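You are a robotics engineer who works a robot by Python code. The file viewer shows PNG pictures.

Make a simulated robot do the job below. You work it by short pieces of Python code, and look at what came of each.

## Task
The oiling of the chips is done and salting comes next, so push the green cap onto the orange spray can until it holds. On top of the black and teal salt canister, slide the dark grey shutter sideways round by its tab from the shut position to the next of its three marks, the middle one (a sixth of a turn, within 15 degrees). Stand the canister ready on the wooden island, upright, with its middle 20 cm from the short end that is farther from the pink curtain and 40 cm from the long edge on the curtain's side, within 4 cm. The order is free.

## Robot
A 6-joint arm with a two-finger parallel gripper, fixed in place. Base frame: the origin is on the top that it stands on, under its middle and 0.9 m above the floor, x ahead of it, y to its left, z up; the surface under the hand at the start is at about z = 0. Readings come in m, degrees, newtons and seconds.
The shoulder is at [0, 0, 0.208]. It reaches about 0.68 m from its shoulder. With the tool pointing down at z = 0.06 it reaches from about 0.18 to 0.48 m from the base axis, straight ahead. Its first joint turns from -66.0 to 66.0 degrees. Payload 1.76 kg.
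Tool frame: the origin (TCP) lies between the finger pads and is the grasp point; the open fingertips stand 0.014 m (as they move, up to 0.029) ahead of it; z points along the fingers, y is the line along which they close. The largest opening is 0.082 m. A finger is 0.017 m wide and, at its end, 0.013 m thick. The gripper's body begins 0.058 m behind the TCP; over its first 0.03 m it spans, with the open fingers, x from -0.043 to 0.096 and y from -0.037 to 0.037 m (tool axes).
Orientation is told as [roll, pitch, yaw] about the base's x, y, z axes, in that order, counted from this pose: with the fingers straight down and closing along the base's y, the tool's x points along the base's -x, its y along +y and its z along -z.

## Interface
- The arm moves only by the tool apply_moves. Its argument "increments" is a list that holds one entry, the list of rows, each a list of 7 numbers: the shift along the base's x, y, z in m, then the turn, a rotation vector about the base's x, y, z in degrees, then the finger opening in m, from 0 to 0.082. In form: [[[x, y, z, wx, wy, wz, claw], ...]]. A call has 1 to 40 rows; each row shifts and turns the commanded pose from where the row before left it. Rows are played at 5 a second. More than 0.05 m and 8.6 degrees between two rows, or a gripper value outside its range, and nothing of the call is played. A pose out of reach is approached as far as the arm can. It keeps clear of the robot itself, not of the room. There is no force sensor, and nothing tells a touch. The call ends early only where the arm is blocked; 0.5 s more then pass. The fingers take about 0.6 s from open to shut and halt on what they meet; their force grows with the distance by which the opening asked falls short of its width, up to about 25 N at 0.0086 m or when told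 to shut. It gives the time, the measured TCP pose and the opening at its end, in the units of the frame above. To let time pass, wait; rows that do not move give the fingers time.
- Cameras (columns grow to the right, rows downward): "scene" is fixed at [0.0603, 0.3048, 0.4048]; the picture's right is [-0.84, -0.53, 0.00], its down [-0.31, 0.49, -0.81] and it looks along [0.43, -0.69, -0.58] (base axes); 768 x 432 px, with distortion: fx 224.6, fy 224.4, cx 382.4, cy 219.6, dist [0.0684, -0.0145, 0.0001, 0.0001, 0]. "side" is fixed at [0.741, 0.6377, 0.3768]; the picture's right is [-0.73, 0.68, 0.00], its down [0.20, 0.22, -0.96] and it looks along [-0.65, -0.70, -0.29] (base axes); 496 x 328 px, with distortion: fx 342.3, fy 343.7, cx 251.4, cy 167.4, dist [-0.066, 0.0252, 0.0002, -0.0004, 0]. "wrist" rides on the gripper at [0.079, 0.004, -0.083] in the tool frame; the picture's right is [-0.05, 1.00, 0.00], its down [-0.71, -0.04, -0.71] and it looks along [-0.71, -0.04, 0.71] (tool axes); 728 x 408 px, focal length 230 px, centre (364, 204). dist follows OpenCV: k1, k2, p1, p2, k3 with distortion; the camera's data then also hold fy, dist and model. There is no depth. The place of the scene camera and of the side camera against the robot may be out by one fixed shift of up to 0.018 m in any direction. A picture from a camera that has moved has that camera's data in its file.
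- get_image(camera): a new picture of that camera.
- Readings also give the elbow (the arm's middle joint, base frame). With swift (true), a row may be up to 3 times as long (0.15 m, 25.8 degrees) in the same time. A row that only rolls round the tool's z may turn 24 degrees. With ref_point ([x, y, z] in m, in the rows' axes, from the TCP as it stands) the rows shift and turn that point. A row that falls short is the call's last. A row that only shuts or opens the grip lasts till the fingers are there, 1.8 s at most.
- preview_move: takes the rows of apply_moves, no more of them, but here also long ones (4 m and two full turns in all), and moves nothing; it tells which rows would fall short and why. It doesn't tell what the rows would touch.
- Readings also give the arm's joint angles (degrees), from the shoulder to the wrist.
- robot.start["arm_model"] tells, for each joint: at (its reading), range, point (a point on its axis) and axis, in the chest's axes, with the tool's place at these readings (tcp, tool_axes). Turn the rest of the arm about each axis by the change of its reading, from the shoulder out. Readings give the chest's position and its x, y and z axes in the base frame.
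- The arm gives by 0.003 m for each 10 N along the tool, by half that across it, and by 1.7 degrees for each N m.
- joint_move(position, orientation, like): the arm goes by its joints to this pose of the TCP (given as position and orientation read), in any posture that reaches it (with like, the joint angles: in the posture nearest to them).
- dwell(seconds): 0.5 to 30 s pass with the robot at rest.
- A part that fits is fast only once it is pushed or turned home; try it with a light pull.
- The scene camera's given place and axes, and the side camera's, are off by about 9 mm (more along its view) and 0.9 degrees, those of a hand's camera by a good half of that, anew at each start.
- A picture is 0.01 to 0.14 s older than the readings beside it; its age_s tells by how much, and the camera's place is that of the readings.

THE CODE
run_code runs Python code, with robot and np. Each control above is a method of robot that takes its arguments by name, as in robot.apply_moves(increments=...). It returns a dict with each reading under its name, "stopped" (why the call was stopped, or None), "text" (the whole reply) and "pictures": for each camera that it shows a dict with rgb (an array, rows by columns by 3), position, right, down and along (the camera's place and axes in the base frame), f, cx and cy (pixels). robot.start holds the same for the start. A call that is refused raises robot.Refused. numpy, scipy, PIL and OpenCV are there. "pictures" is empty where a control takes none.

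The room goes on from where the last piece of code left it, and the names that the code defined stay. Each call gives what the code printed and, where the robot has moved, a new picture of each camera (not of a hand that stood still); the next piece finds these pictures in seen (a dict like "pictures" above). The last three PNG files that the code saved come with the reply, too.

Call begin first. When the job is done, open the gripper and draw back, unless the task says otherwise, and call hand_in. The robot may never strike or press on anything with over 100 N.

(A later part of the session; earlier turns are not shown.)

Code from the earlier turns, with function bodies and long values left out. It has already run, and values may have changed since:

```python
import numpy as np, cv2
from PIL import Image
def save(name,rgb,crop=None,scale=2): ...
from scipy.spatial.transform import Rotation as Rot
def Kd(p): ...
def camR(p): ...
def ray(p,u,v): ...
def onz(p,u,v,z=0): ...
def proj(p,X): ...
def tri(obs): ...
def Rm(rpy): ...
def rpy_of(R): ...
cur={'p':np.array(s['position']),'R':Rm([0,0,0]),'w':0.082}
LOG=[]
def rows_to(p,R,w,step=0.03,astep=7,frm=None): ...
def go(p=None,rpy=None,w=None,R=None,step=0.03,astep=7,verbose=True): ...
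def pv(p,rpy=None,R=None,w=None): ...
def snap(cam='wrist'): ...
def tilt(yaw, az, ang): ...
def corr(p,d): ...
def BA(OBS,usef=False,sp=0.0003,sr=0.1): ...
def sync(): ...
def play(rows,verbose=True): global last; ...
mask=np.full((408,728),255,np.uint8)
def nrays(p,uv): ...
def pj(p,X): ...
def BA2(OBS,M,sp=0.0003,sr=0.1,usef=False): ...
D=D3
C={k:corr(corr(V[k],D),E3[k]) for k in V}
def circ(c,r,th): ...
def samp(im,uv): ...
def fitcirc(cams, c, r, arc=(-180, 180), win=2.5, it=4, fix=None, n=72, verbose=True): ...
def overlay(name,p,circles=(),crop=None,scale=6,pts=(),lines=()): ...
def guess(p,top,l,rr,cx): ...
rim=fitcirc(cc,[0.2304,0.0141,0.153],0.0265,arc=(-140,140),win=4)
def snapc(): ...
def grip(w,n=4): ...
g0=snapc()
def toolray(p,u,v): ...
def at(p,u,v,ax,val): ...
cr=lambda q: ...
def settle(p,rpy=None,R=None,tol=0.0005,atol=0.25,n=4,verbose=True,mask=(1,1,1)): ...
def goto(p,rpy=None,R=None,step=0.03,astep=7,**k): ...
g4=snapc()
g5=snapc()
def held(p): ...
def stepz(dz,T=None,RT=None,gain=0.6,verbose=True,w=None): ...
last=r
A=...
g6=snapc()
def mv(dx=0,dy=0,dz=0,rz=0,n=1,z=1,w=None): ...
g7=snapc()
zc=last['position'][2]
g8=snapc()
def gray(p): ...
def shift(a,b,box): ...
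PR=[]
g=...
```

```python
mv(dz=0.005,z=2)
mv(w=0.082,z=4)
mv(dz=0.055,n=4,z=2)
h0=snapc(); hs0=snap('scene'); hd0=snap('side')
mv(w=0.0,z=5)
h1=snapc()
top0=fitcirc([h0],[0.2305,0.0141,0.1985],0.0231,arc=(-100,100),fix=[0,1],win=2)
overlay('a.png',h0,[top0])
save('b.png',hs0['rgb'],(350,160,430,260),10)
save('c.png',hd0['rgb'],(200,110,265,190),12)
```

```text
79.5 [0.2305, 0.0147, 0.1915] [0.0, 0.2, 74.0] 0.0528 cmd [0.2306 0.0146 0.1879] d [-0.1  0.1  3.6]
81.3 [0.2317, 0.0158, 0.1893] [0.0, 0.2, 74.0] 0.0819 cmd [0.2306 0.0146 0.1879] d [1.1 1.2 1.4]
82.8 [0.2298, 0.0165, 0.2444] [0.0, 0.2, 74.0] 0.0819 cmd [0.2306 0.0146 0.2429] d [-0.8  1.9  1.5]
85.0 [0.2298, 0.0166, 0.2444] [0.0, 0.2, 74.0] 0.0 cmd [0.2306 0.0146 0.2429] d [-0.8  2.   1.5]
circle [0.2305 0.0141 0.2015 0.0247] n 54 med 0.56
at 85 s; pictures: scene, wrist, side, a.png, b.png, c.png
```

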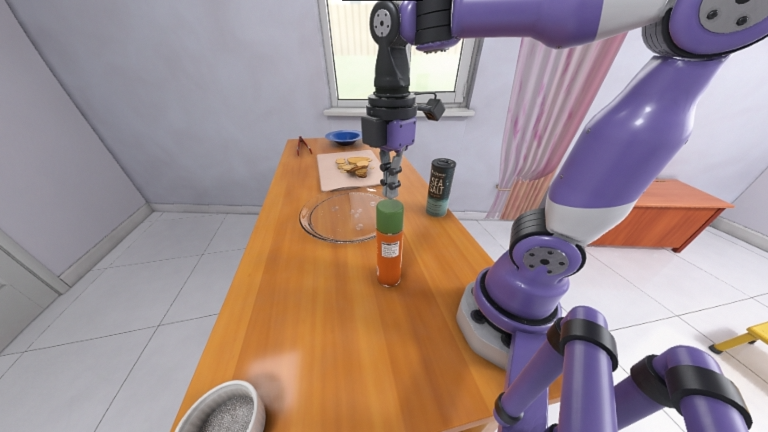

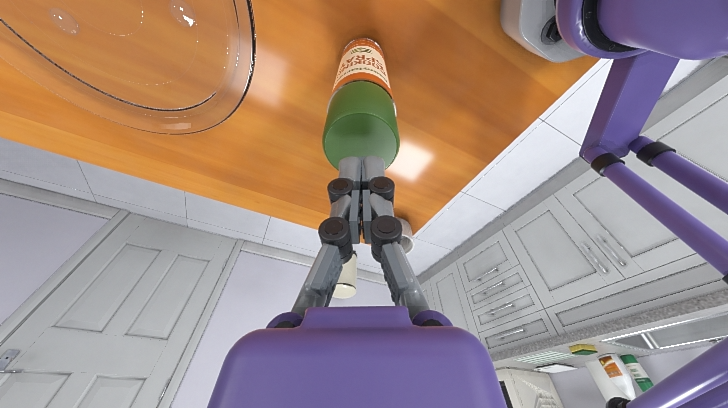

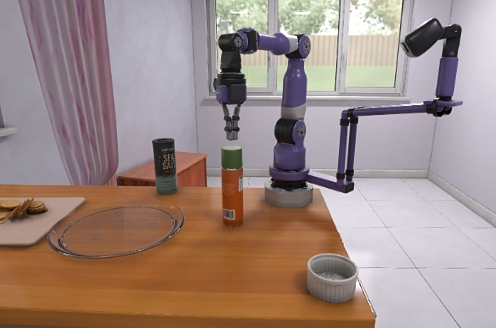

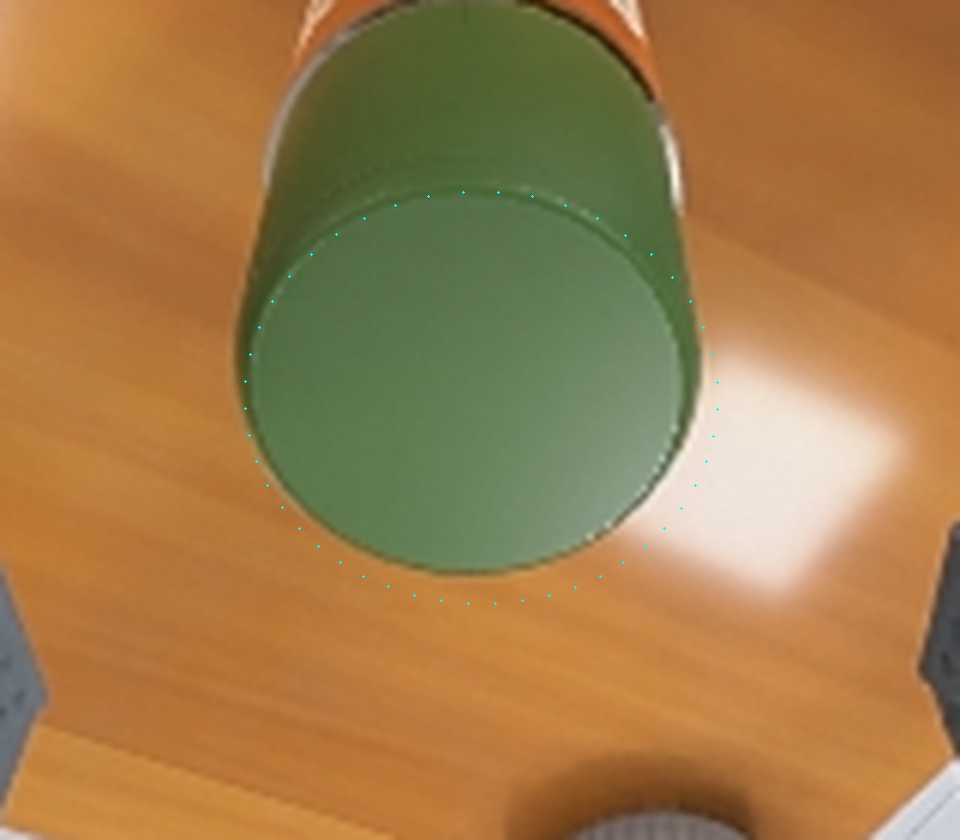

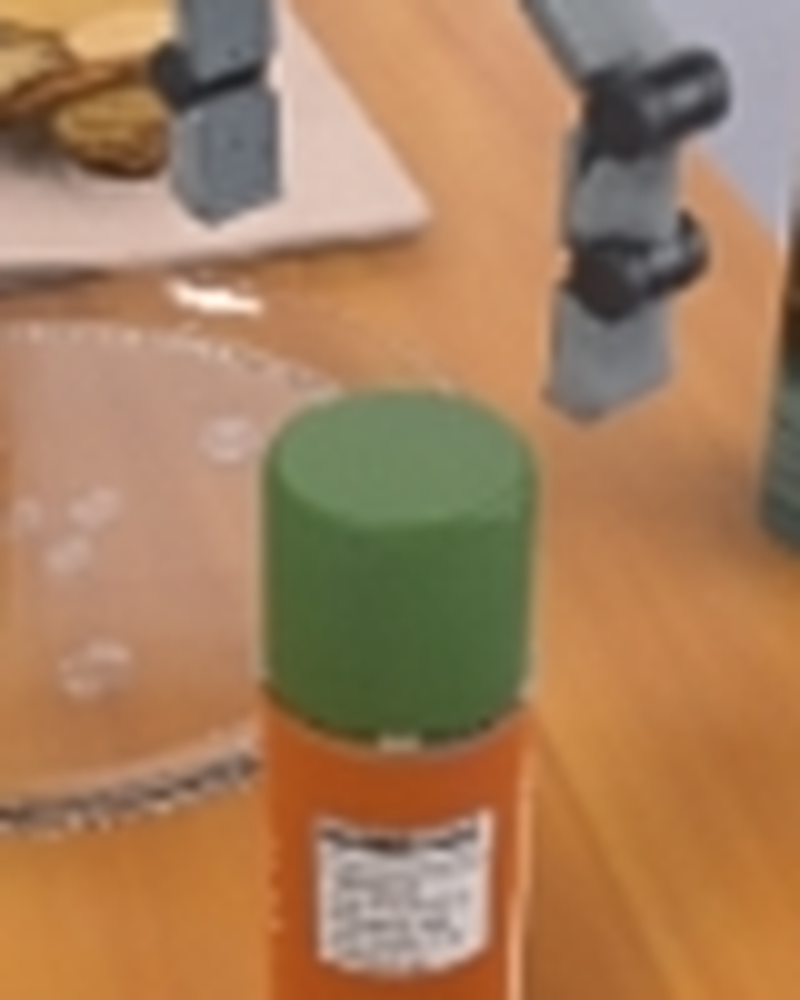

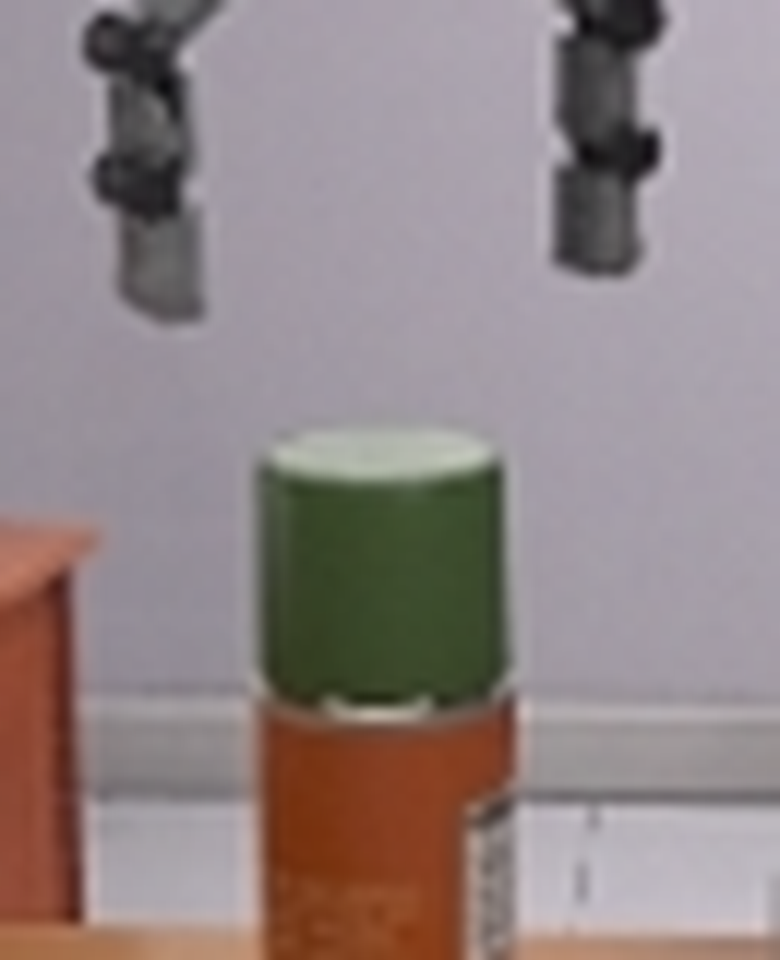

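```python
top0=fitcirc([h0],[0.232,0.0135,0.1985],0.0229,arc=(-180,180),fix=[2],win=2)
camT=np.array([0.0803,0.0046,-0.0824])
def tcp_from_cam(p):  # TCP as the picture's own camera place implies
    Rc=Rot.from_rotvec([-34.4612,-36.3447,87.77],degrees=True).as_matrix()@Rot.from_rotvec(D[3:6]).as_matrix()
    Rt=camR(p).T@Rc.T
    return p['position']-Rt@camT, Rt
camT=np.mean([p['tR'].T@(corr(p,D)['position']-p['tp']) for p in LOG if p['cam']=='wrist'],0); print(camT)
tp,_=tcp_from_cam(h0); print(tp, top0[:2]-tp[:2])
e=np.clip(top0[:2]-tp[:2],-0.003,0.003)*0.7
mv(e[0],e[1],-0.014,n=3,z=2)
h2=snapc()
for i in range(8):
    mv(dz=-0.002,z=2); g=snapc()
    print('   label',shift(h2,g,(345,62,382,80)),'camz',round(g['position'][2],4))
save('a.png',g['rgb'],(284,40,444,220),6)
save('b.png',snap('scene')['rgb'],(350,160,430,260),10)
save('c.png',snap('side')['rgb'],(200,110,265,190),12)
```

```text
circle [0.2321 0.0136 0.1985 0.0231] n 64 med 0.21
[ 0.081   0.0047 -0.0823]
[0.231  0.0151 0.2451] [ 0.0012 -0.0015]
86.1 [0.2318, 0.0126, 0.23] [0.0, 0.2, 74.0] 0.0 cmd [0.2314 0.0135 0.2289] d [ 0.4 -0.9  1.1]
86.8 [0.2334, 0.0136, 0.2287] [0.0, 0.2, 74.0] 0.0 cmd [0.2314 0.0135 0.2269] d [2.  0.1 1.8]
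   label (np.float64(0.2), np.float64(0.6)) camz 0.31
87.5 [0.2324, 0.0133, 0.2267] [0.0, 0.2, 74.0] 0.0 cmd [0.2314 0.0135 0.2249] d [ 1.  -0.2  1.8]
   label (np.float64(0.0), np.float64(1.4)) camz 0.3095
88.2 [0.2331, 0.0138, 0.2244] [0.0, 0.2, 74.0] 0.0 cmd [0.2314 0.0135 0.2229] d [1.7 0.3 1.5]
   label (np.float64(0.0), np.float64(1.8)) camz 0.3071
88.9 [0.2332, 0.0138, 0.2242] [-0.1, 0.1, 74.0] 0.0 cmd [0.2314 0.0135 0.2209] d [1.8 0.3 3.3]
   label (np.float64(0.2), np.float64(1.8)) camz 0.3068
89.6 [0.2333, 0.0138, 0.224] [-0.1, 0.1, 74.0] 0.0 cmd [0.2314 0.0135 0.2189] d [1.9 0.3 5.1]
   label (np.float64(0.4), np.float64(1.8)) camz 0.3067
90.3 [0.2334, 0.0138, 0.224] [-0.1, 0.1, 74.0] 0.0 cmd [0.2314 0.0135 0.2169] d [2.  0.3 7.1]
   label (np.float64(0.6), np.float64(1.8)) camz 0.3073
91.0 [0.233, 0.0134, 0.2239] [-0.3, 0.0, 73.9] 0.0 cmd [0.2314 0.0135 0.2149] d [ 1.6 -0.1  9. ]
   label (np.float64(0.8), np.float64(1.8)) camz 0.3071
91.7 [0.2319, 0.0116, 0.2247] [-0.4, -0.1, 74.0] 0.0 cmd [0.2314 0.0135 0.2129] d [ 0.5 -1.9 11.8]
   label (np.float64(1.0), np.float64(1.8)) camz 0.3069
at 92 s; pictures: scene, wrist, side, a.png, b.png, c.png
```

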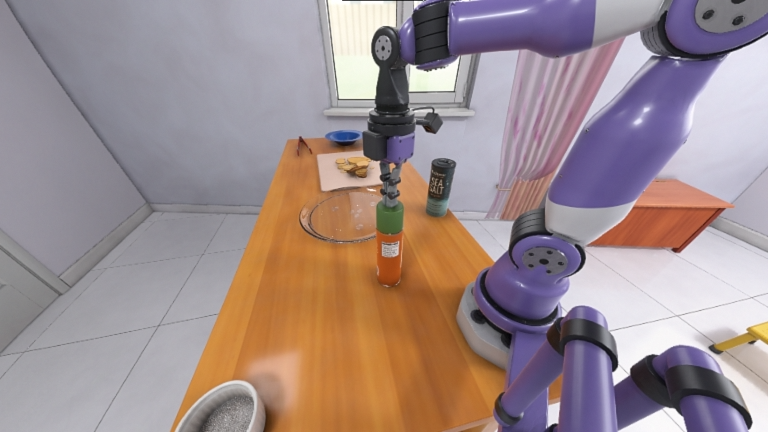

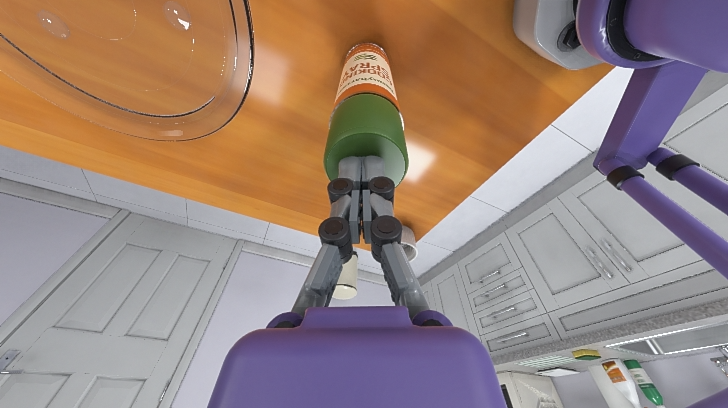

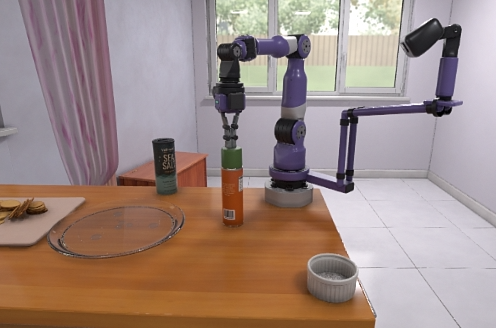

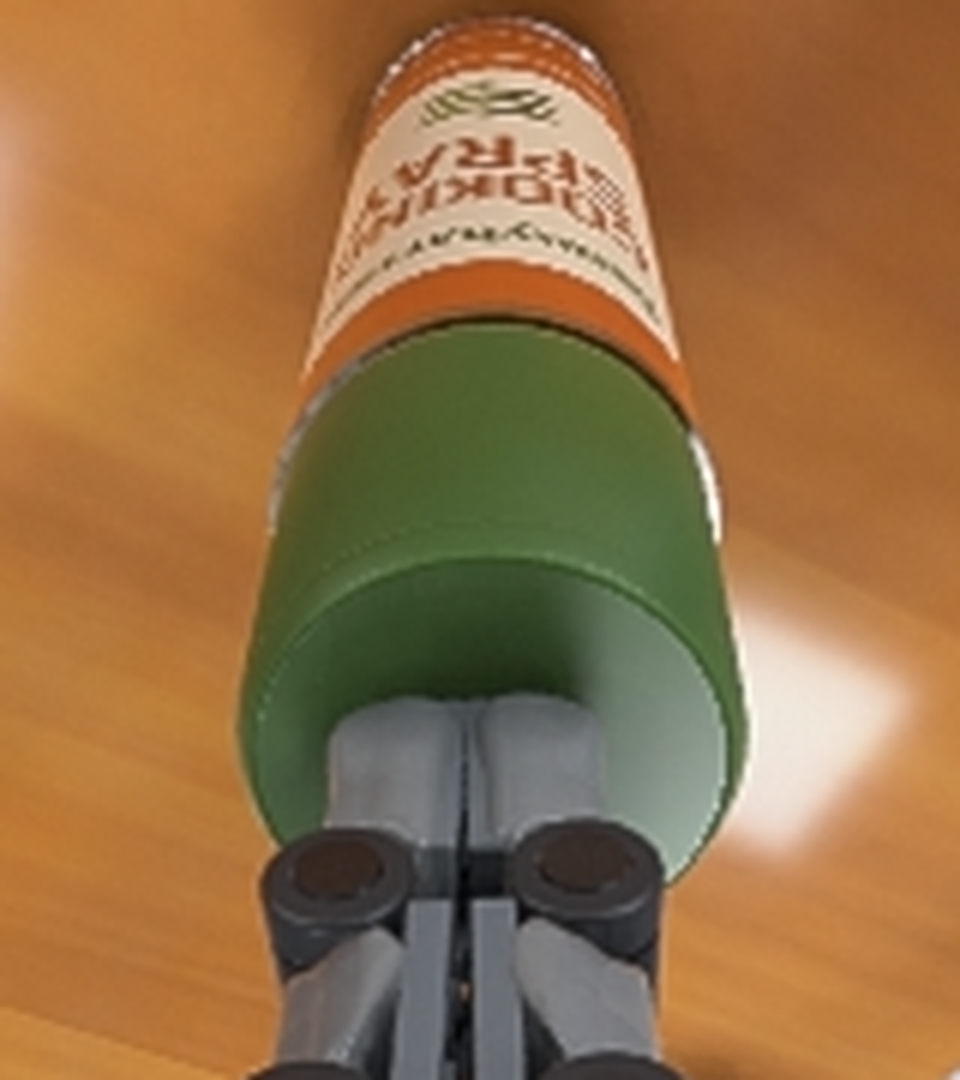

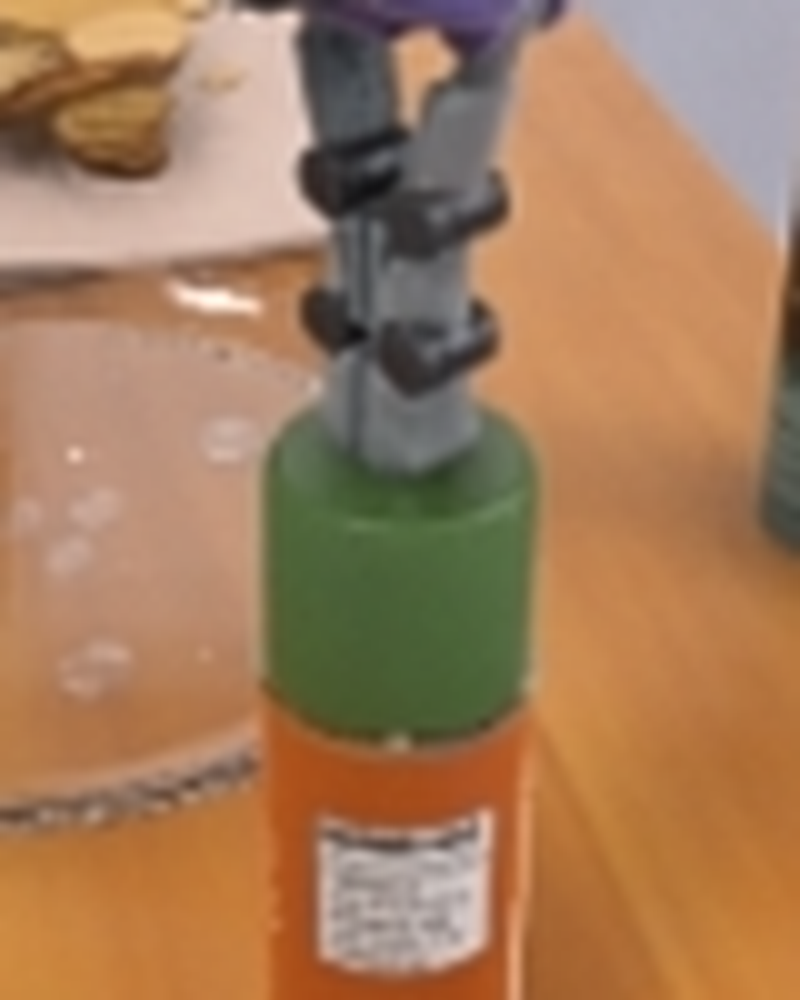

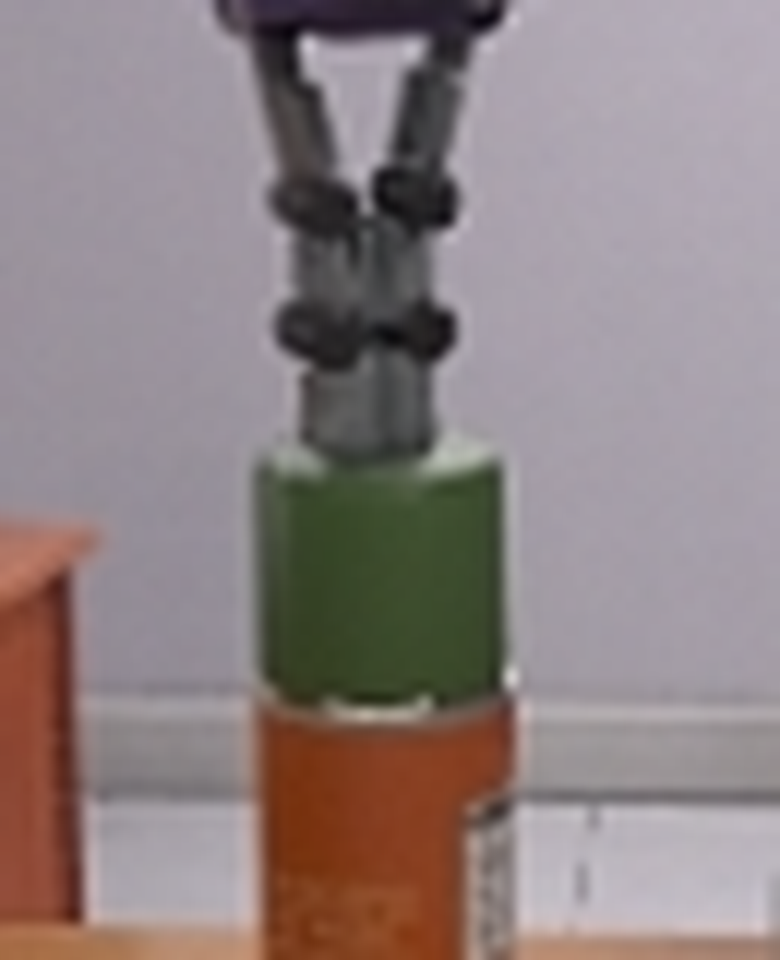

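```python
for i in range(2):
    mv(dz=-0.0018,z=2); g=snapc()
    print('   label',shift(h2,g,(345,62,382,80)),'camz',round(g['position'][2],4))
mv(dz=0.015,n=3,z=1)
mv(-0.001,0.0004,0.018,n=2,z=1)
mv(w=0.082,z=4)
h3=snapc()
top1=fitcirc([h3],[0.231,0.014,0.1972],0.0229,arc=(-180,180),fix=[2],win=2)
tp,_=tcp_from_cam(h3); print(tp, top1[:2]-tp[:2])
overlay('a.png',h3,[top1])
```

```text
92.4 [0.2319, 0.0117, 0.2246] [-0.4, -0.2, 74.1] 0.0 cmd [0.2314 0.0135 0.2111] d [ 0.5 -1.8 13.5]
   label (np.float64(0.8), np.float64(1.4)) camz 0.3057
STOPPED stopped in row 3: the arm was blocked; the commanded pose is now the measured one t: 93.3
position: [0.2318, 0.0121, 0.2252]
orientation: [-0.5, -0.2, 74.1]
width: 0.0
joint angles: [-3.2, -10.9, 0.0, 110.9, 0.1, 79.4, -71.0]
elbow: [-0.0158, -0.0018, 0.4387]
joints allow a turn about the tool's z of: [240.0, -100.0]
chest position: [0.0001, 0.0001, 0.2069]
chest axes: [[1.0, 0.0, 0.0], [0.0, 1.0, 0.0], [0.0, 0.0, 1.0]]
stopped in row 3: the arm was blocked; the commanded pose is now the measured one
Traceback (most recent call last):
  File "code27", line 3, in <module>
    mv(dz=-0.0018,z=2); g=snapc()
    ~~^^^^^^^^^^^^^^^^
  File "code23", line 4, in mv
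    r=play([[dx/n,dy/n,dz/n,0,0,rz/n,w]]*n+[[0,0,0,0,0,0,w]]*z,False)
  File "code11", line 11, in play
    print('STOPPED',r['stopped'],r['text']); sync(); raise RuntimeError('move ended early')
                                                     ^^^^^^^^^^^^^^^^^^^^^^^^^^^^^^^^^^^^^^
RuntimeError: move ended early
at 93 s; pictures: scene, wrist, side
```

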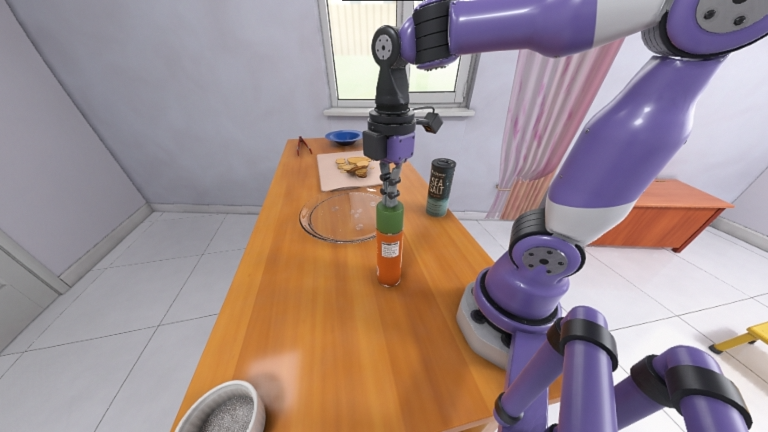

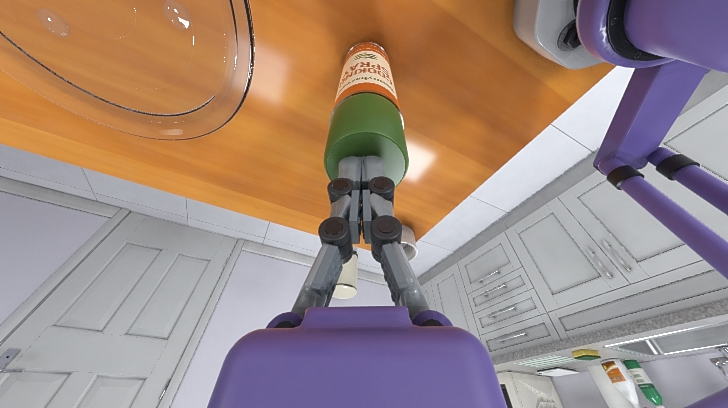

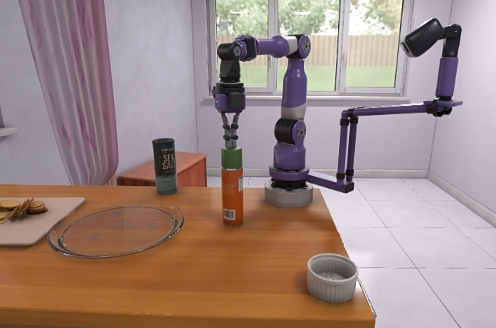

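```python
mv(dz=0.008,n=2,z=1)
go([0.231,0.0138,0.245],[0,0,74])
mv(w=0.082,z=4)
h3=snapc()
top1=fitcirc([h3],[0.231,0.014,0.1972],0.0229,arc=(-180,180),fix=[2],win=2)
tp,_=tcp_from_cam(h3); e=top1[:2]-tp[:2]; print(tp,e)
e=np.clip(e,-0.003,0.003)
mv(e[0],e[1],0.194-cur['p'][2],n=4,z=2)
h4=snapc()
top2=fitcirc([h4],top1[:3],0.0229,arc=(-180,180),fix=[2],win=2)
tp,_=tcp_from_cam(h4); e=top2[:2]-tp[:2]; print(tp,e)
overlay('a.png',h4,[top2])
```

```text
94.1 [0.2322, 0.013, 0.2322] [-0.5, -0.2, 74.1] 0.0 cmd [0.2318 0.0121 0.2332] d [ 0.4  0.9 -1. ]
t 94.7 pos [0.2313, 0.0136, 0.2443] ori [-0.2, 0.2, 74.1] w 0.0 err [ 0.0003 -0.0002 -0.0007] J [-4.4, -11.0, 0.0, 106.8, 2.5, 84.0, -72.2]
96.7 [0.2316, 0.0133, 0.2441] [0.0, 0.0, 74.1] 0.082 cmd [0.231  0.0138 0.245 ] d [ 0.6 -0.5 -0.9]
circle [0.2321 0.0139 0.1972 0.0232] n 65 med 0.2
[0.2323 0.0139 0.2431] [-0.0002  0.    ]
98.0 [0.2293, 0.0131, 0.1927] [0.0, 0.0, 74.1] 0.082 cmd [0.2308 0.0138 0.194 ] d [-1.5 -0.7 -1.3]
circle [0.2311 0.0161 0.1972 0.0235] n 68 med 0.15
[0.2291 0.0151 0.1942] [0.002 0.001]
at 98 s; pictures: scene, wrist, side, a.png
```

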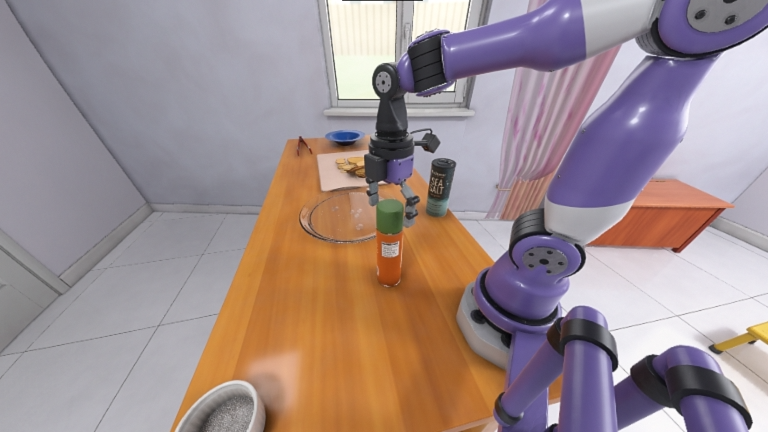

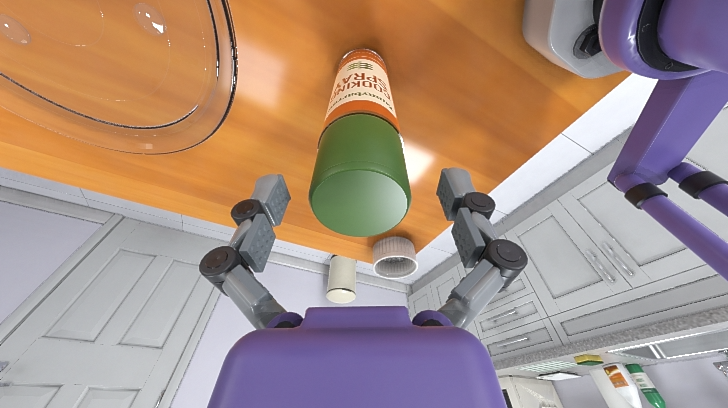

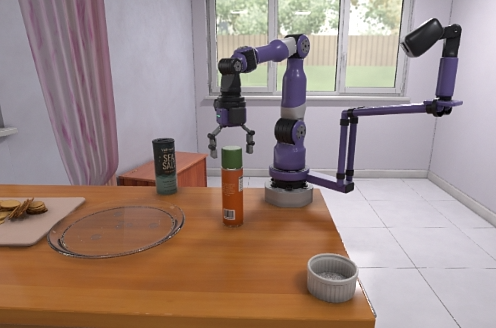

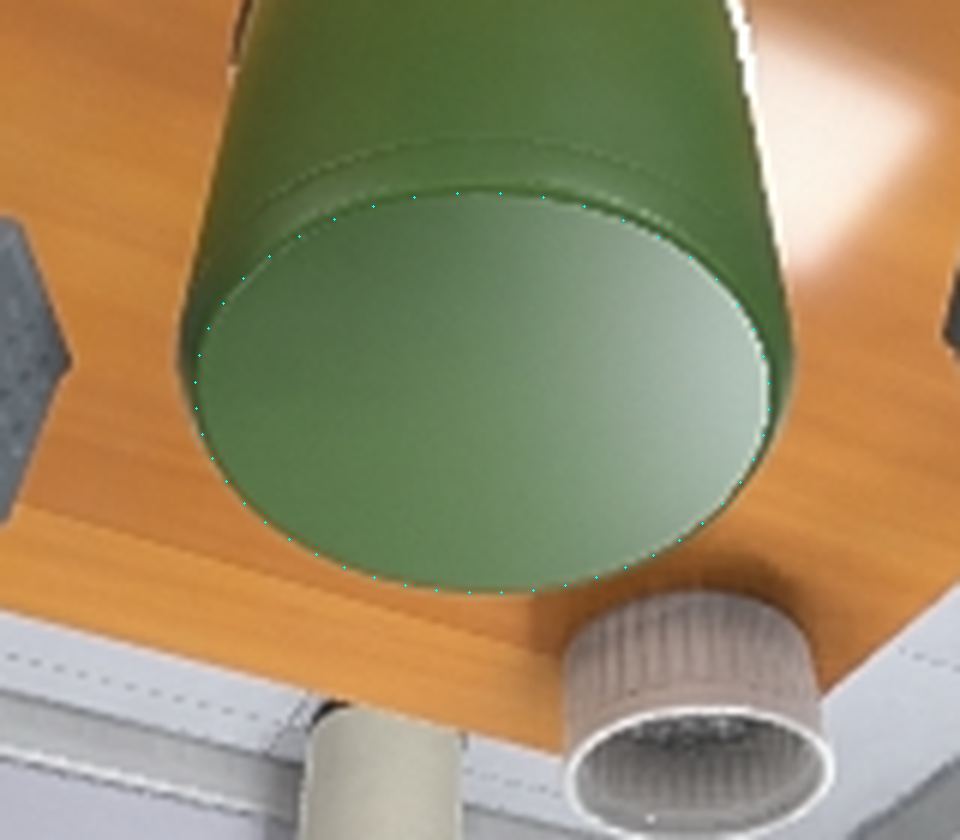

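```python
mv(0.001,0.0002,0,z=1)
mv(w=0.058,z=2); mv(w=0.046,z=3)
k0=snapc(); ks0=snap('scene'); kd0=snap('side')
for i in range(3):
    mv(dz=0.002,z=2); k1=snapc(); ks1=snap('scene'); kd1=snap('side')
    print('  wrist label',shift(k0,k1,(342,82,385,104)),'cap',shift(k0,k1,(335,215,390,238)),'scene label',shift(ks0,ks1,(380,240,401,260)),'side barcode',shift(kd0,kd1,(222,205,240,224)))
save('a.png',np.hstack([k0['rgb'][40:250,284:444],k1['rgb'][40:250,284:444]]),scale=4)
save('b.png',np.hstack([ks0['rgb'][180:300,360:420],ks1['rgb'][180:300,360:420]]),scale=8)
save('c.png',np.hstack([kd0['rgb'][125:235,205:260],kd1['rgb'][125:235,205:260]]),scale=9)
```

```text
98.5 [0.2302, 0.0158, 0.1944] [0.0, 0.0, 74.1] 0.082 cmd [0.2318 0.014  0.194 ] d [-1.6  1.8  0.4]
99.7 [0.2302, 0.0158, 0.1943] [0.0, 0.0, 74.1] 0.058 cmd [0.2318 0.014  0.194 ] d [-1.6  1.8  0.3]
101.3 [0.2302, 0.0157, 0.1948] [0.0, 0.0, 74.0] 0.0529 cmd [0.2318 0.014  0.194 ] d [-1.6  1.7  0.8]
102.0 [0.2309, 0.0155, 0.1952] [0.0, 0.0, 74.0] 0.0529 cmd [0.2318 0.014  0.196 ] d [-0.9  1.5 -0.8]
  wrist label (np.float64(0.0), np.float64(0.0)) cap (np.float64(0.0), np.float64(0.0)) scene label (np.float64(0.0), np.float64(-0.6)) side barcode (np.float64(0.0), np.float64(-0.4))
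102.7 [0.2304, 0.0148, 0.1976] [0.0, 0.0, 74.0] 0.0529 cmd [0.2318 0.014  0.198 ] d [-1.4  0.8 -0.4]
  wrist label (np.float64(0.0), np.float64(0.0)) cap (np.float64(-0.2), np.float64(0.0)) scene label (np.float64(0.0), np.float64(-1.2)) side barcode (np.float64(0.0), np.float64(-1.0))
103.6 [0.231, 0.0158, 0.2002] [0.0, 0.0, 74.0] 0.0529 cmd [0.2318 0.014  0.2   ] d [-0.8  1.8  0.2]
  wrist label (np.float64(0.0), np.float64(0.0)) cap (np.float64(-0.4), np.float64(-0.2)) scene label (np.float64(0.0), np.float64(-2.0)) side barcode (np.float64(0.0), np.float64(-2.0))
at 104 s; pictures: scene, wrist, side, a.png, b.png, c.png
```

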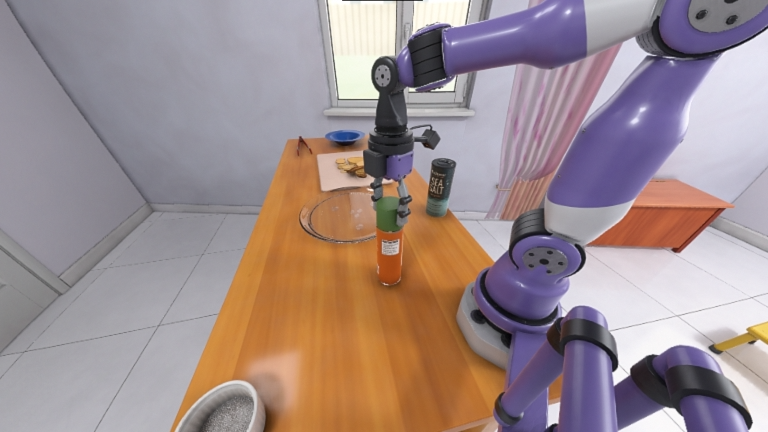

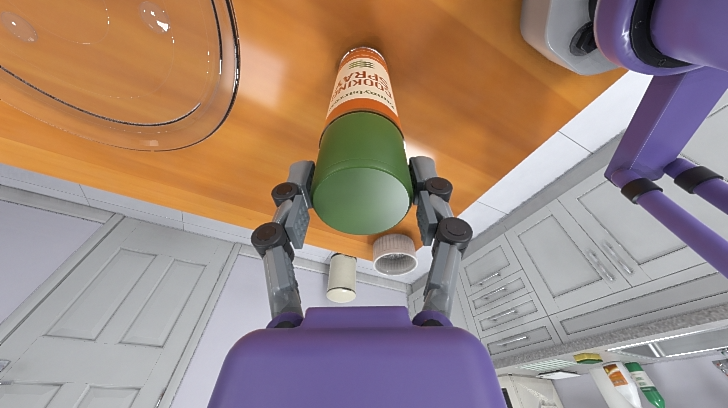

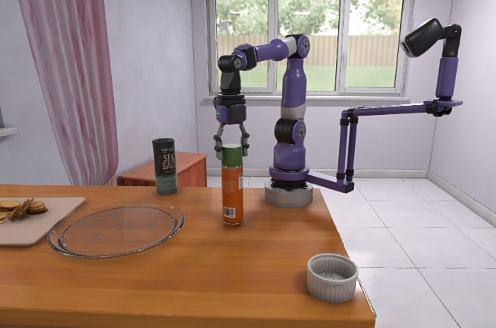

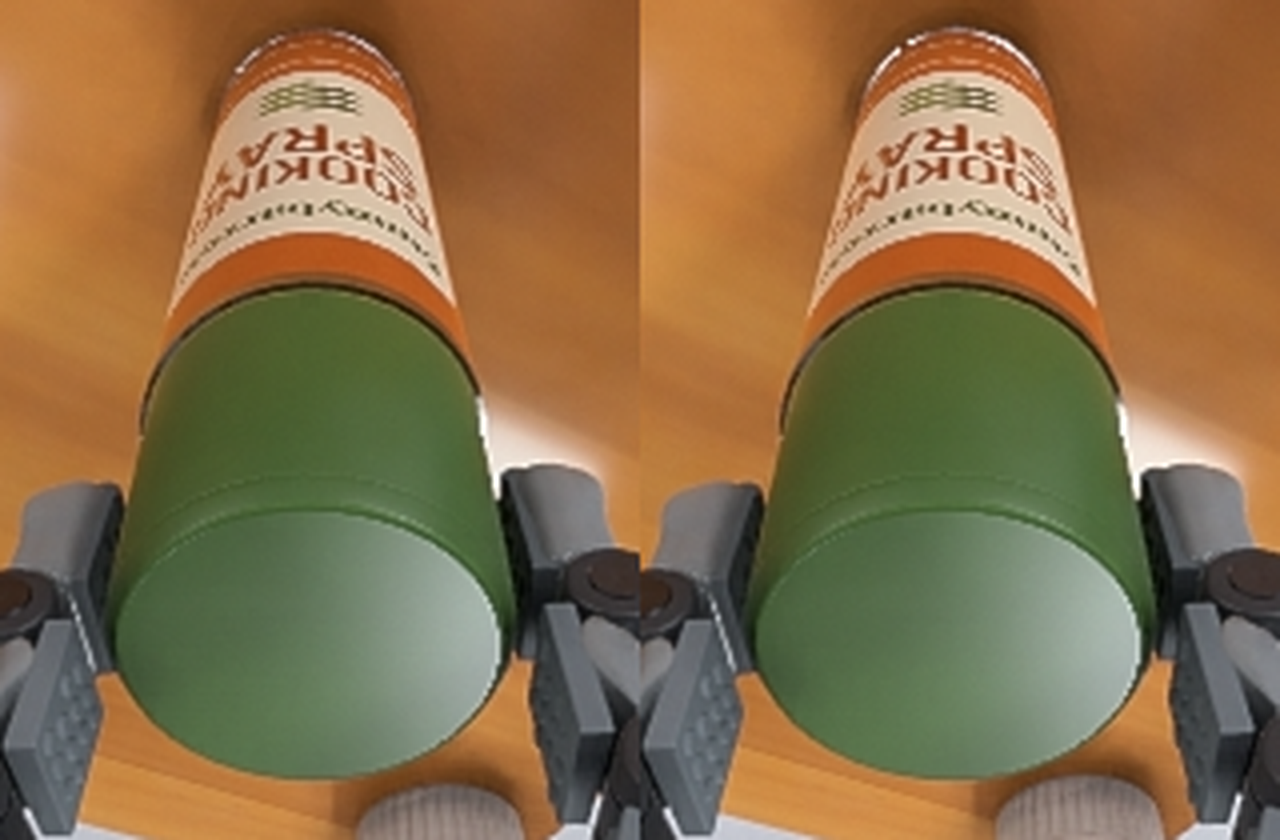

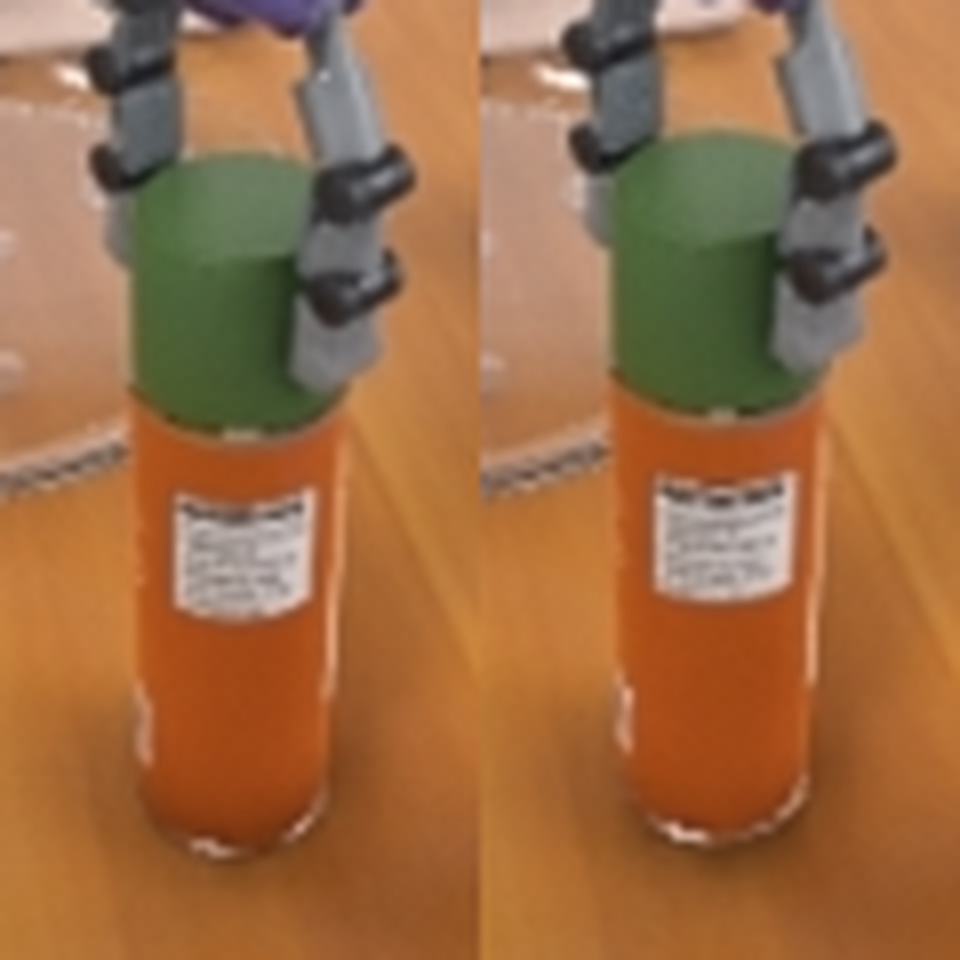

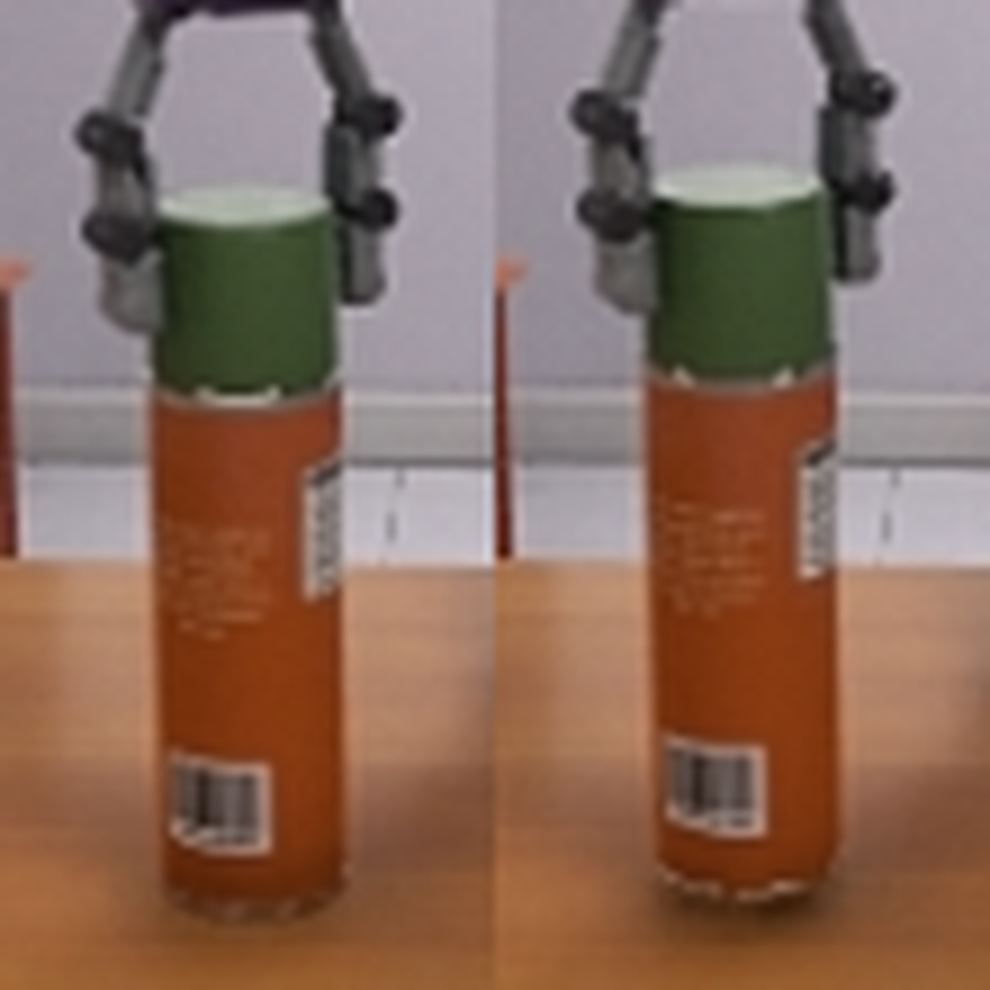

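```python
mv(dz=-0.008,n=4,z=2)
mv(w=0.082,z=4)
mv(dz=0.07,n=4,z=1)
def ortho(p,z=0,x0=-0.2,x1=0.7,y0=-0.5,y1=0.55,res=0.001):
    xs=np.arange(x1,x0,-res); ys=np.arange(y1,y0,-res)
    Xg,Yg=np.meshgrid(xs,ys,indexing='ij'); P=np.c_[Xg.ravel(),Yg.ravel(),np.full(Xg.size,z)]
    uv=pj(p,P); d=(P-p['position'])@p['along']; uv[d<0.01]=-10
    return cv2.remap(p['rgb'],(uv[:,0]-0.5).reshape(Xg.shape).astype(np.float32),(uv[:,1]-0.5).reshape(Xg.shape).astype(np.float32),cv2.INTER_LINEAR)
def edgepts(p,A,B,n=30,z=0,win=0.02):
    A=np.array([*A,z]);B=np.array([*B,z]); t=(B-A)/np.linalg.norm(B-A); nn=np.array([-t[1],t[0],0]); out=[]
    im=p['rgb'].astype(float)
    for q in np.linspace(A,B,n):
        ss=np.arange(-win,win,0.0004); P=q+ss[:,None]*nn
        if ((P-p['position'])@p['along']).min()<0.02: continue
        uv=pj(p,P)
        if uv[:,0].min()<2 or uv[:,0].max()>726 or uv[:,1].min()<2 or uv[:,1].max()>406: continue
        if (mask[uv[:,1].astype(int),uv[:,0].astype(int)]==0).any(): continue
        c=samp(im,uv); o=(c[:,0]-c[:,2])/(c[:,0]+c[:,2]+1)
        a,b=o[:12].mean(),o[-12:].mean()
        if max(a,b)<0.35 or not -0.09<min(a,b)<0.08: continue
        m=(a+b)/2; j=np.where(np.diff(np.sign(o-m))!=0)[0]
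        if len(j)==1: out.append(P[j[0]][:2])
    return out
def fitline(pts):
    pts=np.array(pts); w=np.ones(len(pts),bool)
    for i in range(5):
        c=pts[w].mean(0); t=np.linalg.svd(pts[w]-c)[2][0]; nn=np.array([-t[1],t[0]]); d=(pts-c)@nn; w=np.abs(d)<max(0.002,2.5*np.median(np.abs(d)))
    print('n',len(pts),w.sum(),'c',c,'dir',np.degrees(np.arctan2(t[1],t[0])),'sd',d[w].std()); return c,t
allc=list(C.values())+[g0,g4,g5,h0,h3]
e1=sum([edgepts(p,(-0.12,-0.012),(0.5,-0.64),60) for p in allc],[]); L1=fitline(e1)
e2=sum([edgepts(p,(-0.12,0.028),(0.28,0.428),60) for p in allc],[]); L2=fitline(e2)
e3=sum([edgepts(p,(0.32,0.41),(0.8,-0.07),60) for p in allc],[]); L3=fitline(e3)
Image.fromarray(ortho(C['st'])).save('a.png'); Image.fromarray(ortho(C['c6'])).save('b.png'); Image.fromarray(ortho(C['c2'])).save('c.png')
```

```text
104.8 [0.2313, 0.0148, 0.1939] [0.1, 0.0, 74.0] 0.0529 cmd [0.2318 0.014  0.192 ] d [-0.5  0.8  1.9]
106.6 [0.2315, 0.0145, 0.1905] [0.1, 0.0, 74.0] 0.0819 cmd [0.2318 0.014  0.192 ] d [-0.3  0.5 -1.5]
107.8 [0.2318, 0.0145, 0.2628] [0.0, 0.0, 74.1] 0.0819 cmd [0.2318 0.014  0.262 ] d [0.  0.5 0.8]
n 316 291 c [ 0.229  -0.3623] dir -45.18408692358281 sd 0.001900438355251291
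n 216 194 c [0.0788 0.2275] dir 45.17073265681838 sd 0.0010069019206088413
n 572 523 c [0.6019 0.1256] dir -45.06137799658508 sd 0.0007861184880451136
at 108 s; pictures: scene, wrist, side, a.png, b.png, c.png
```

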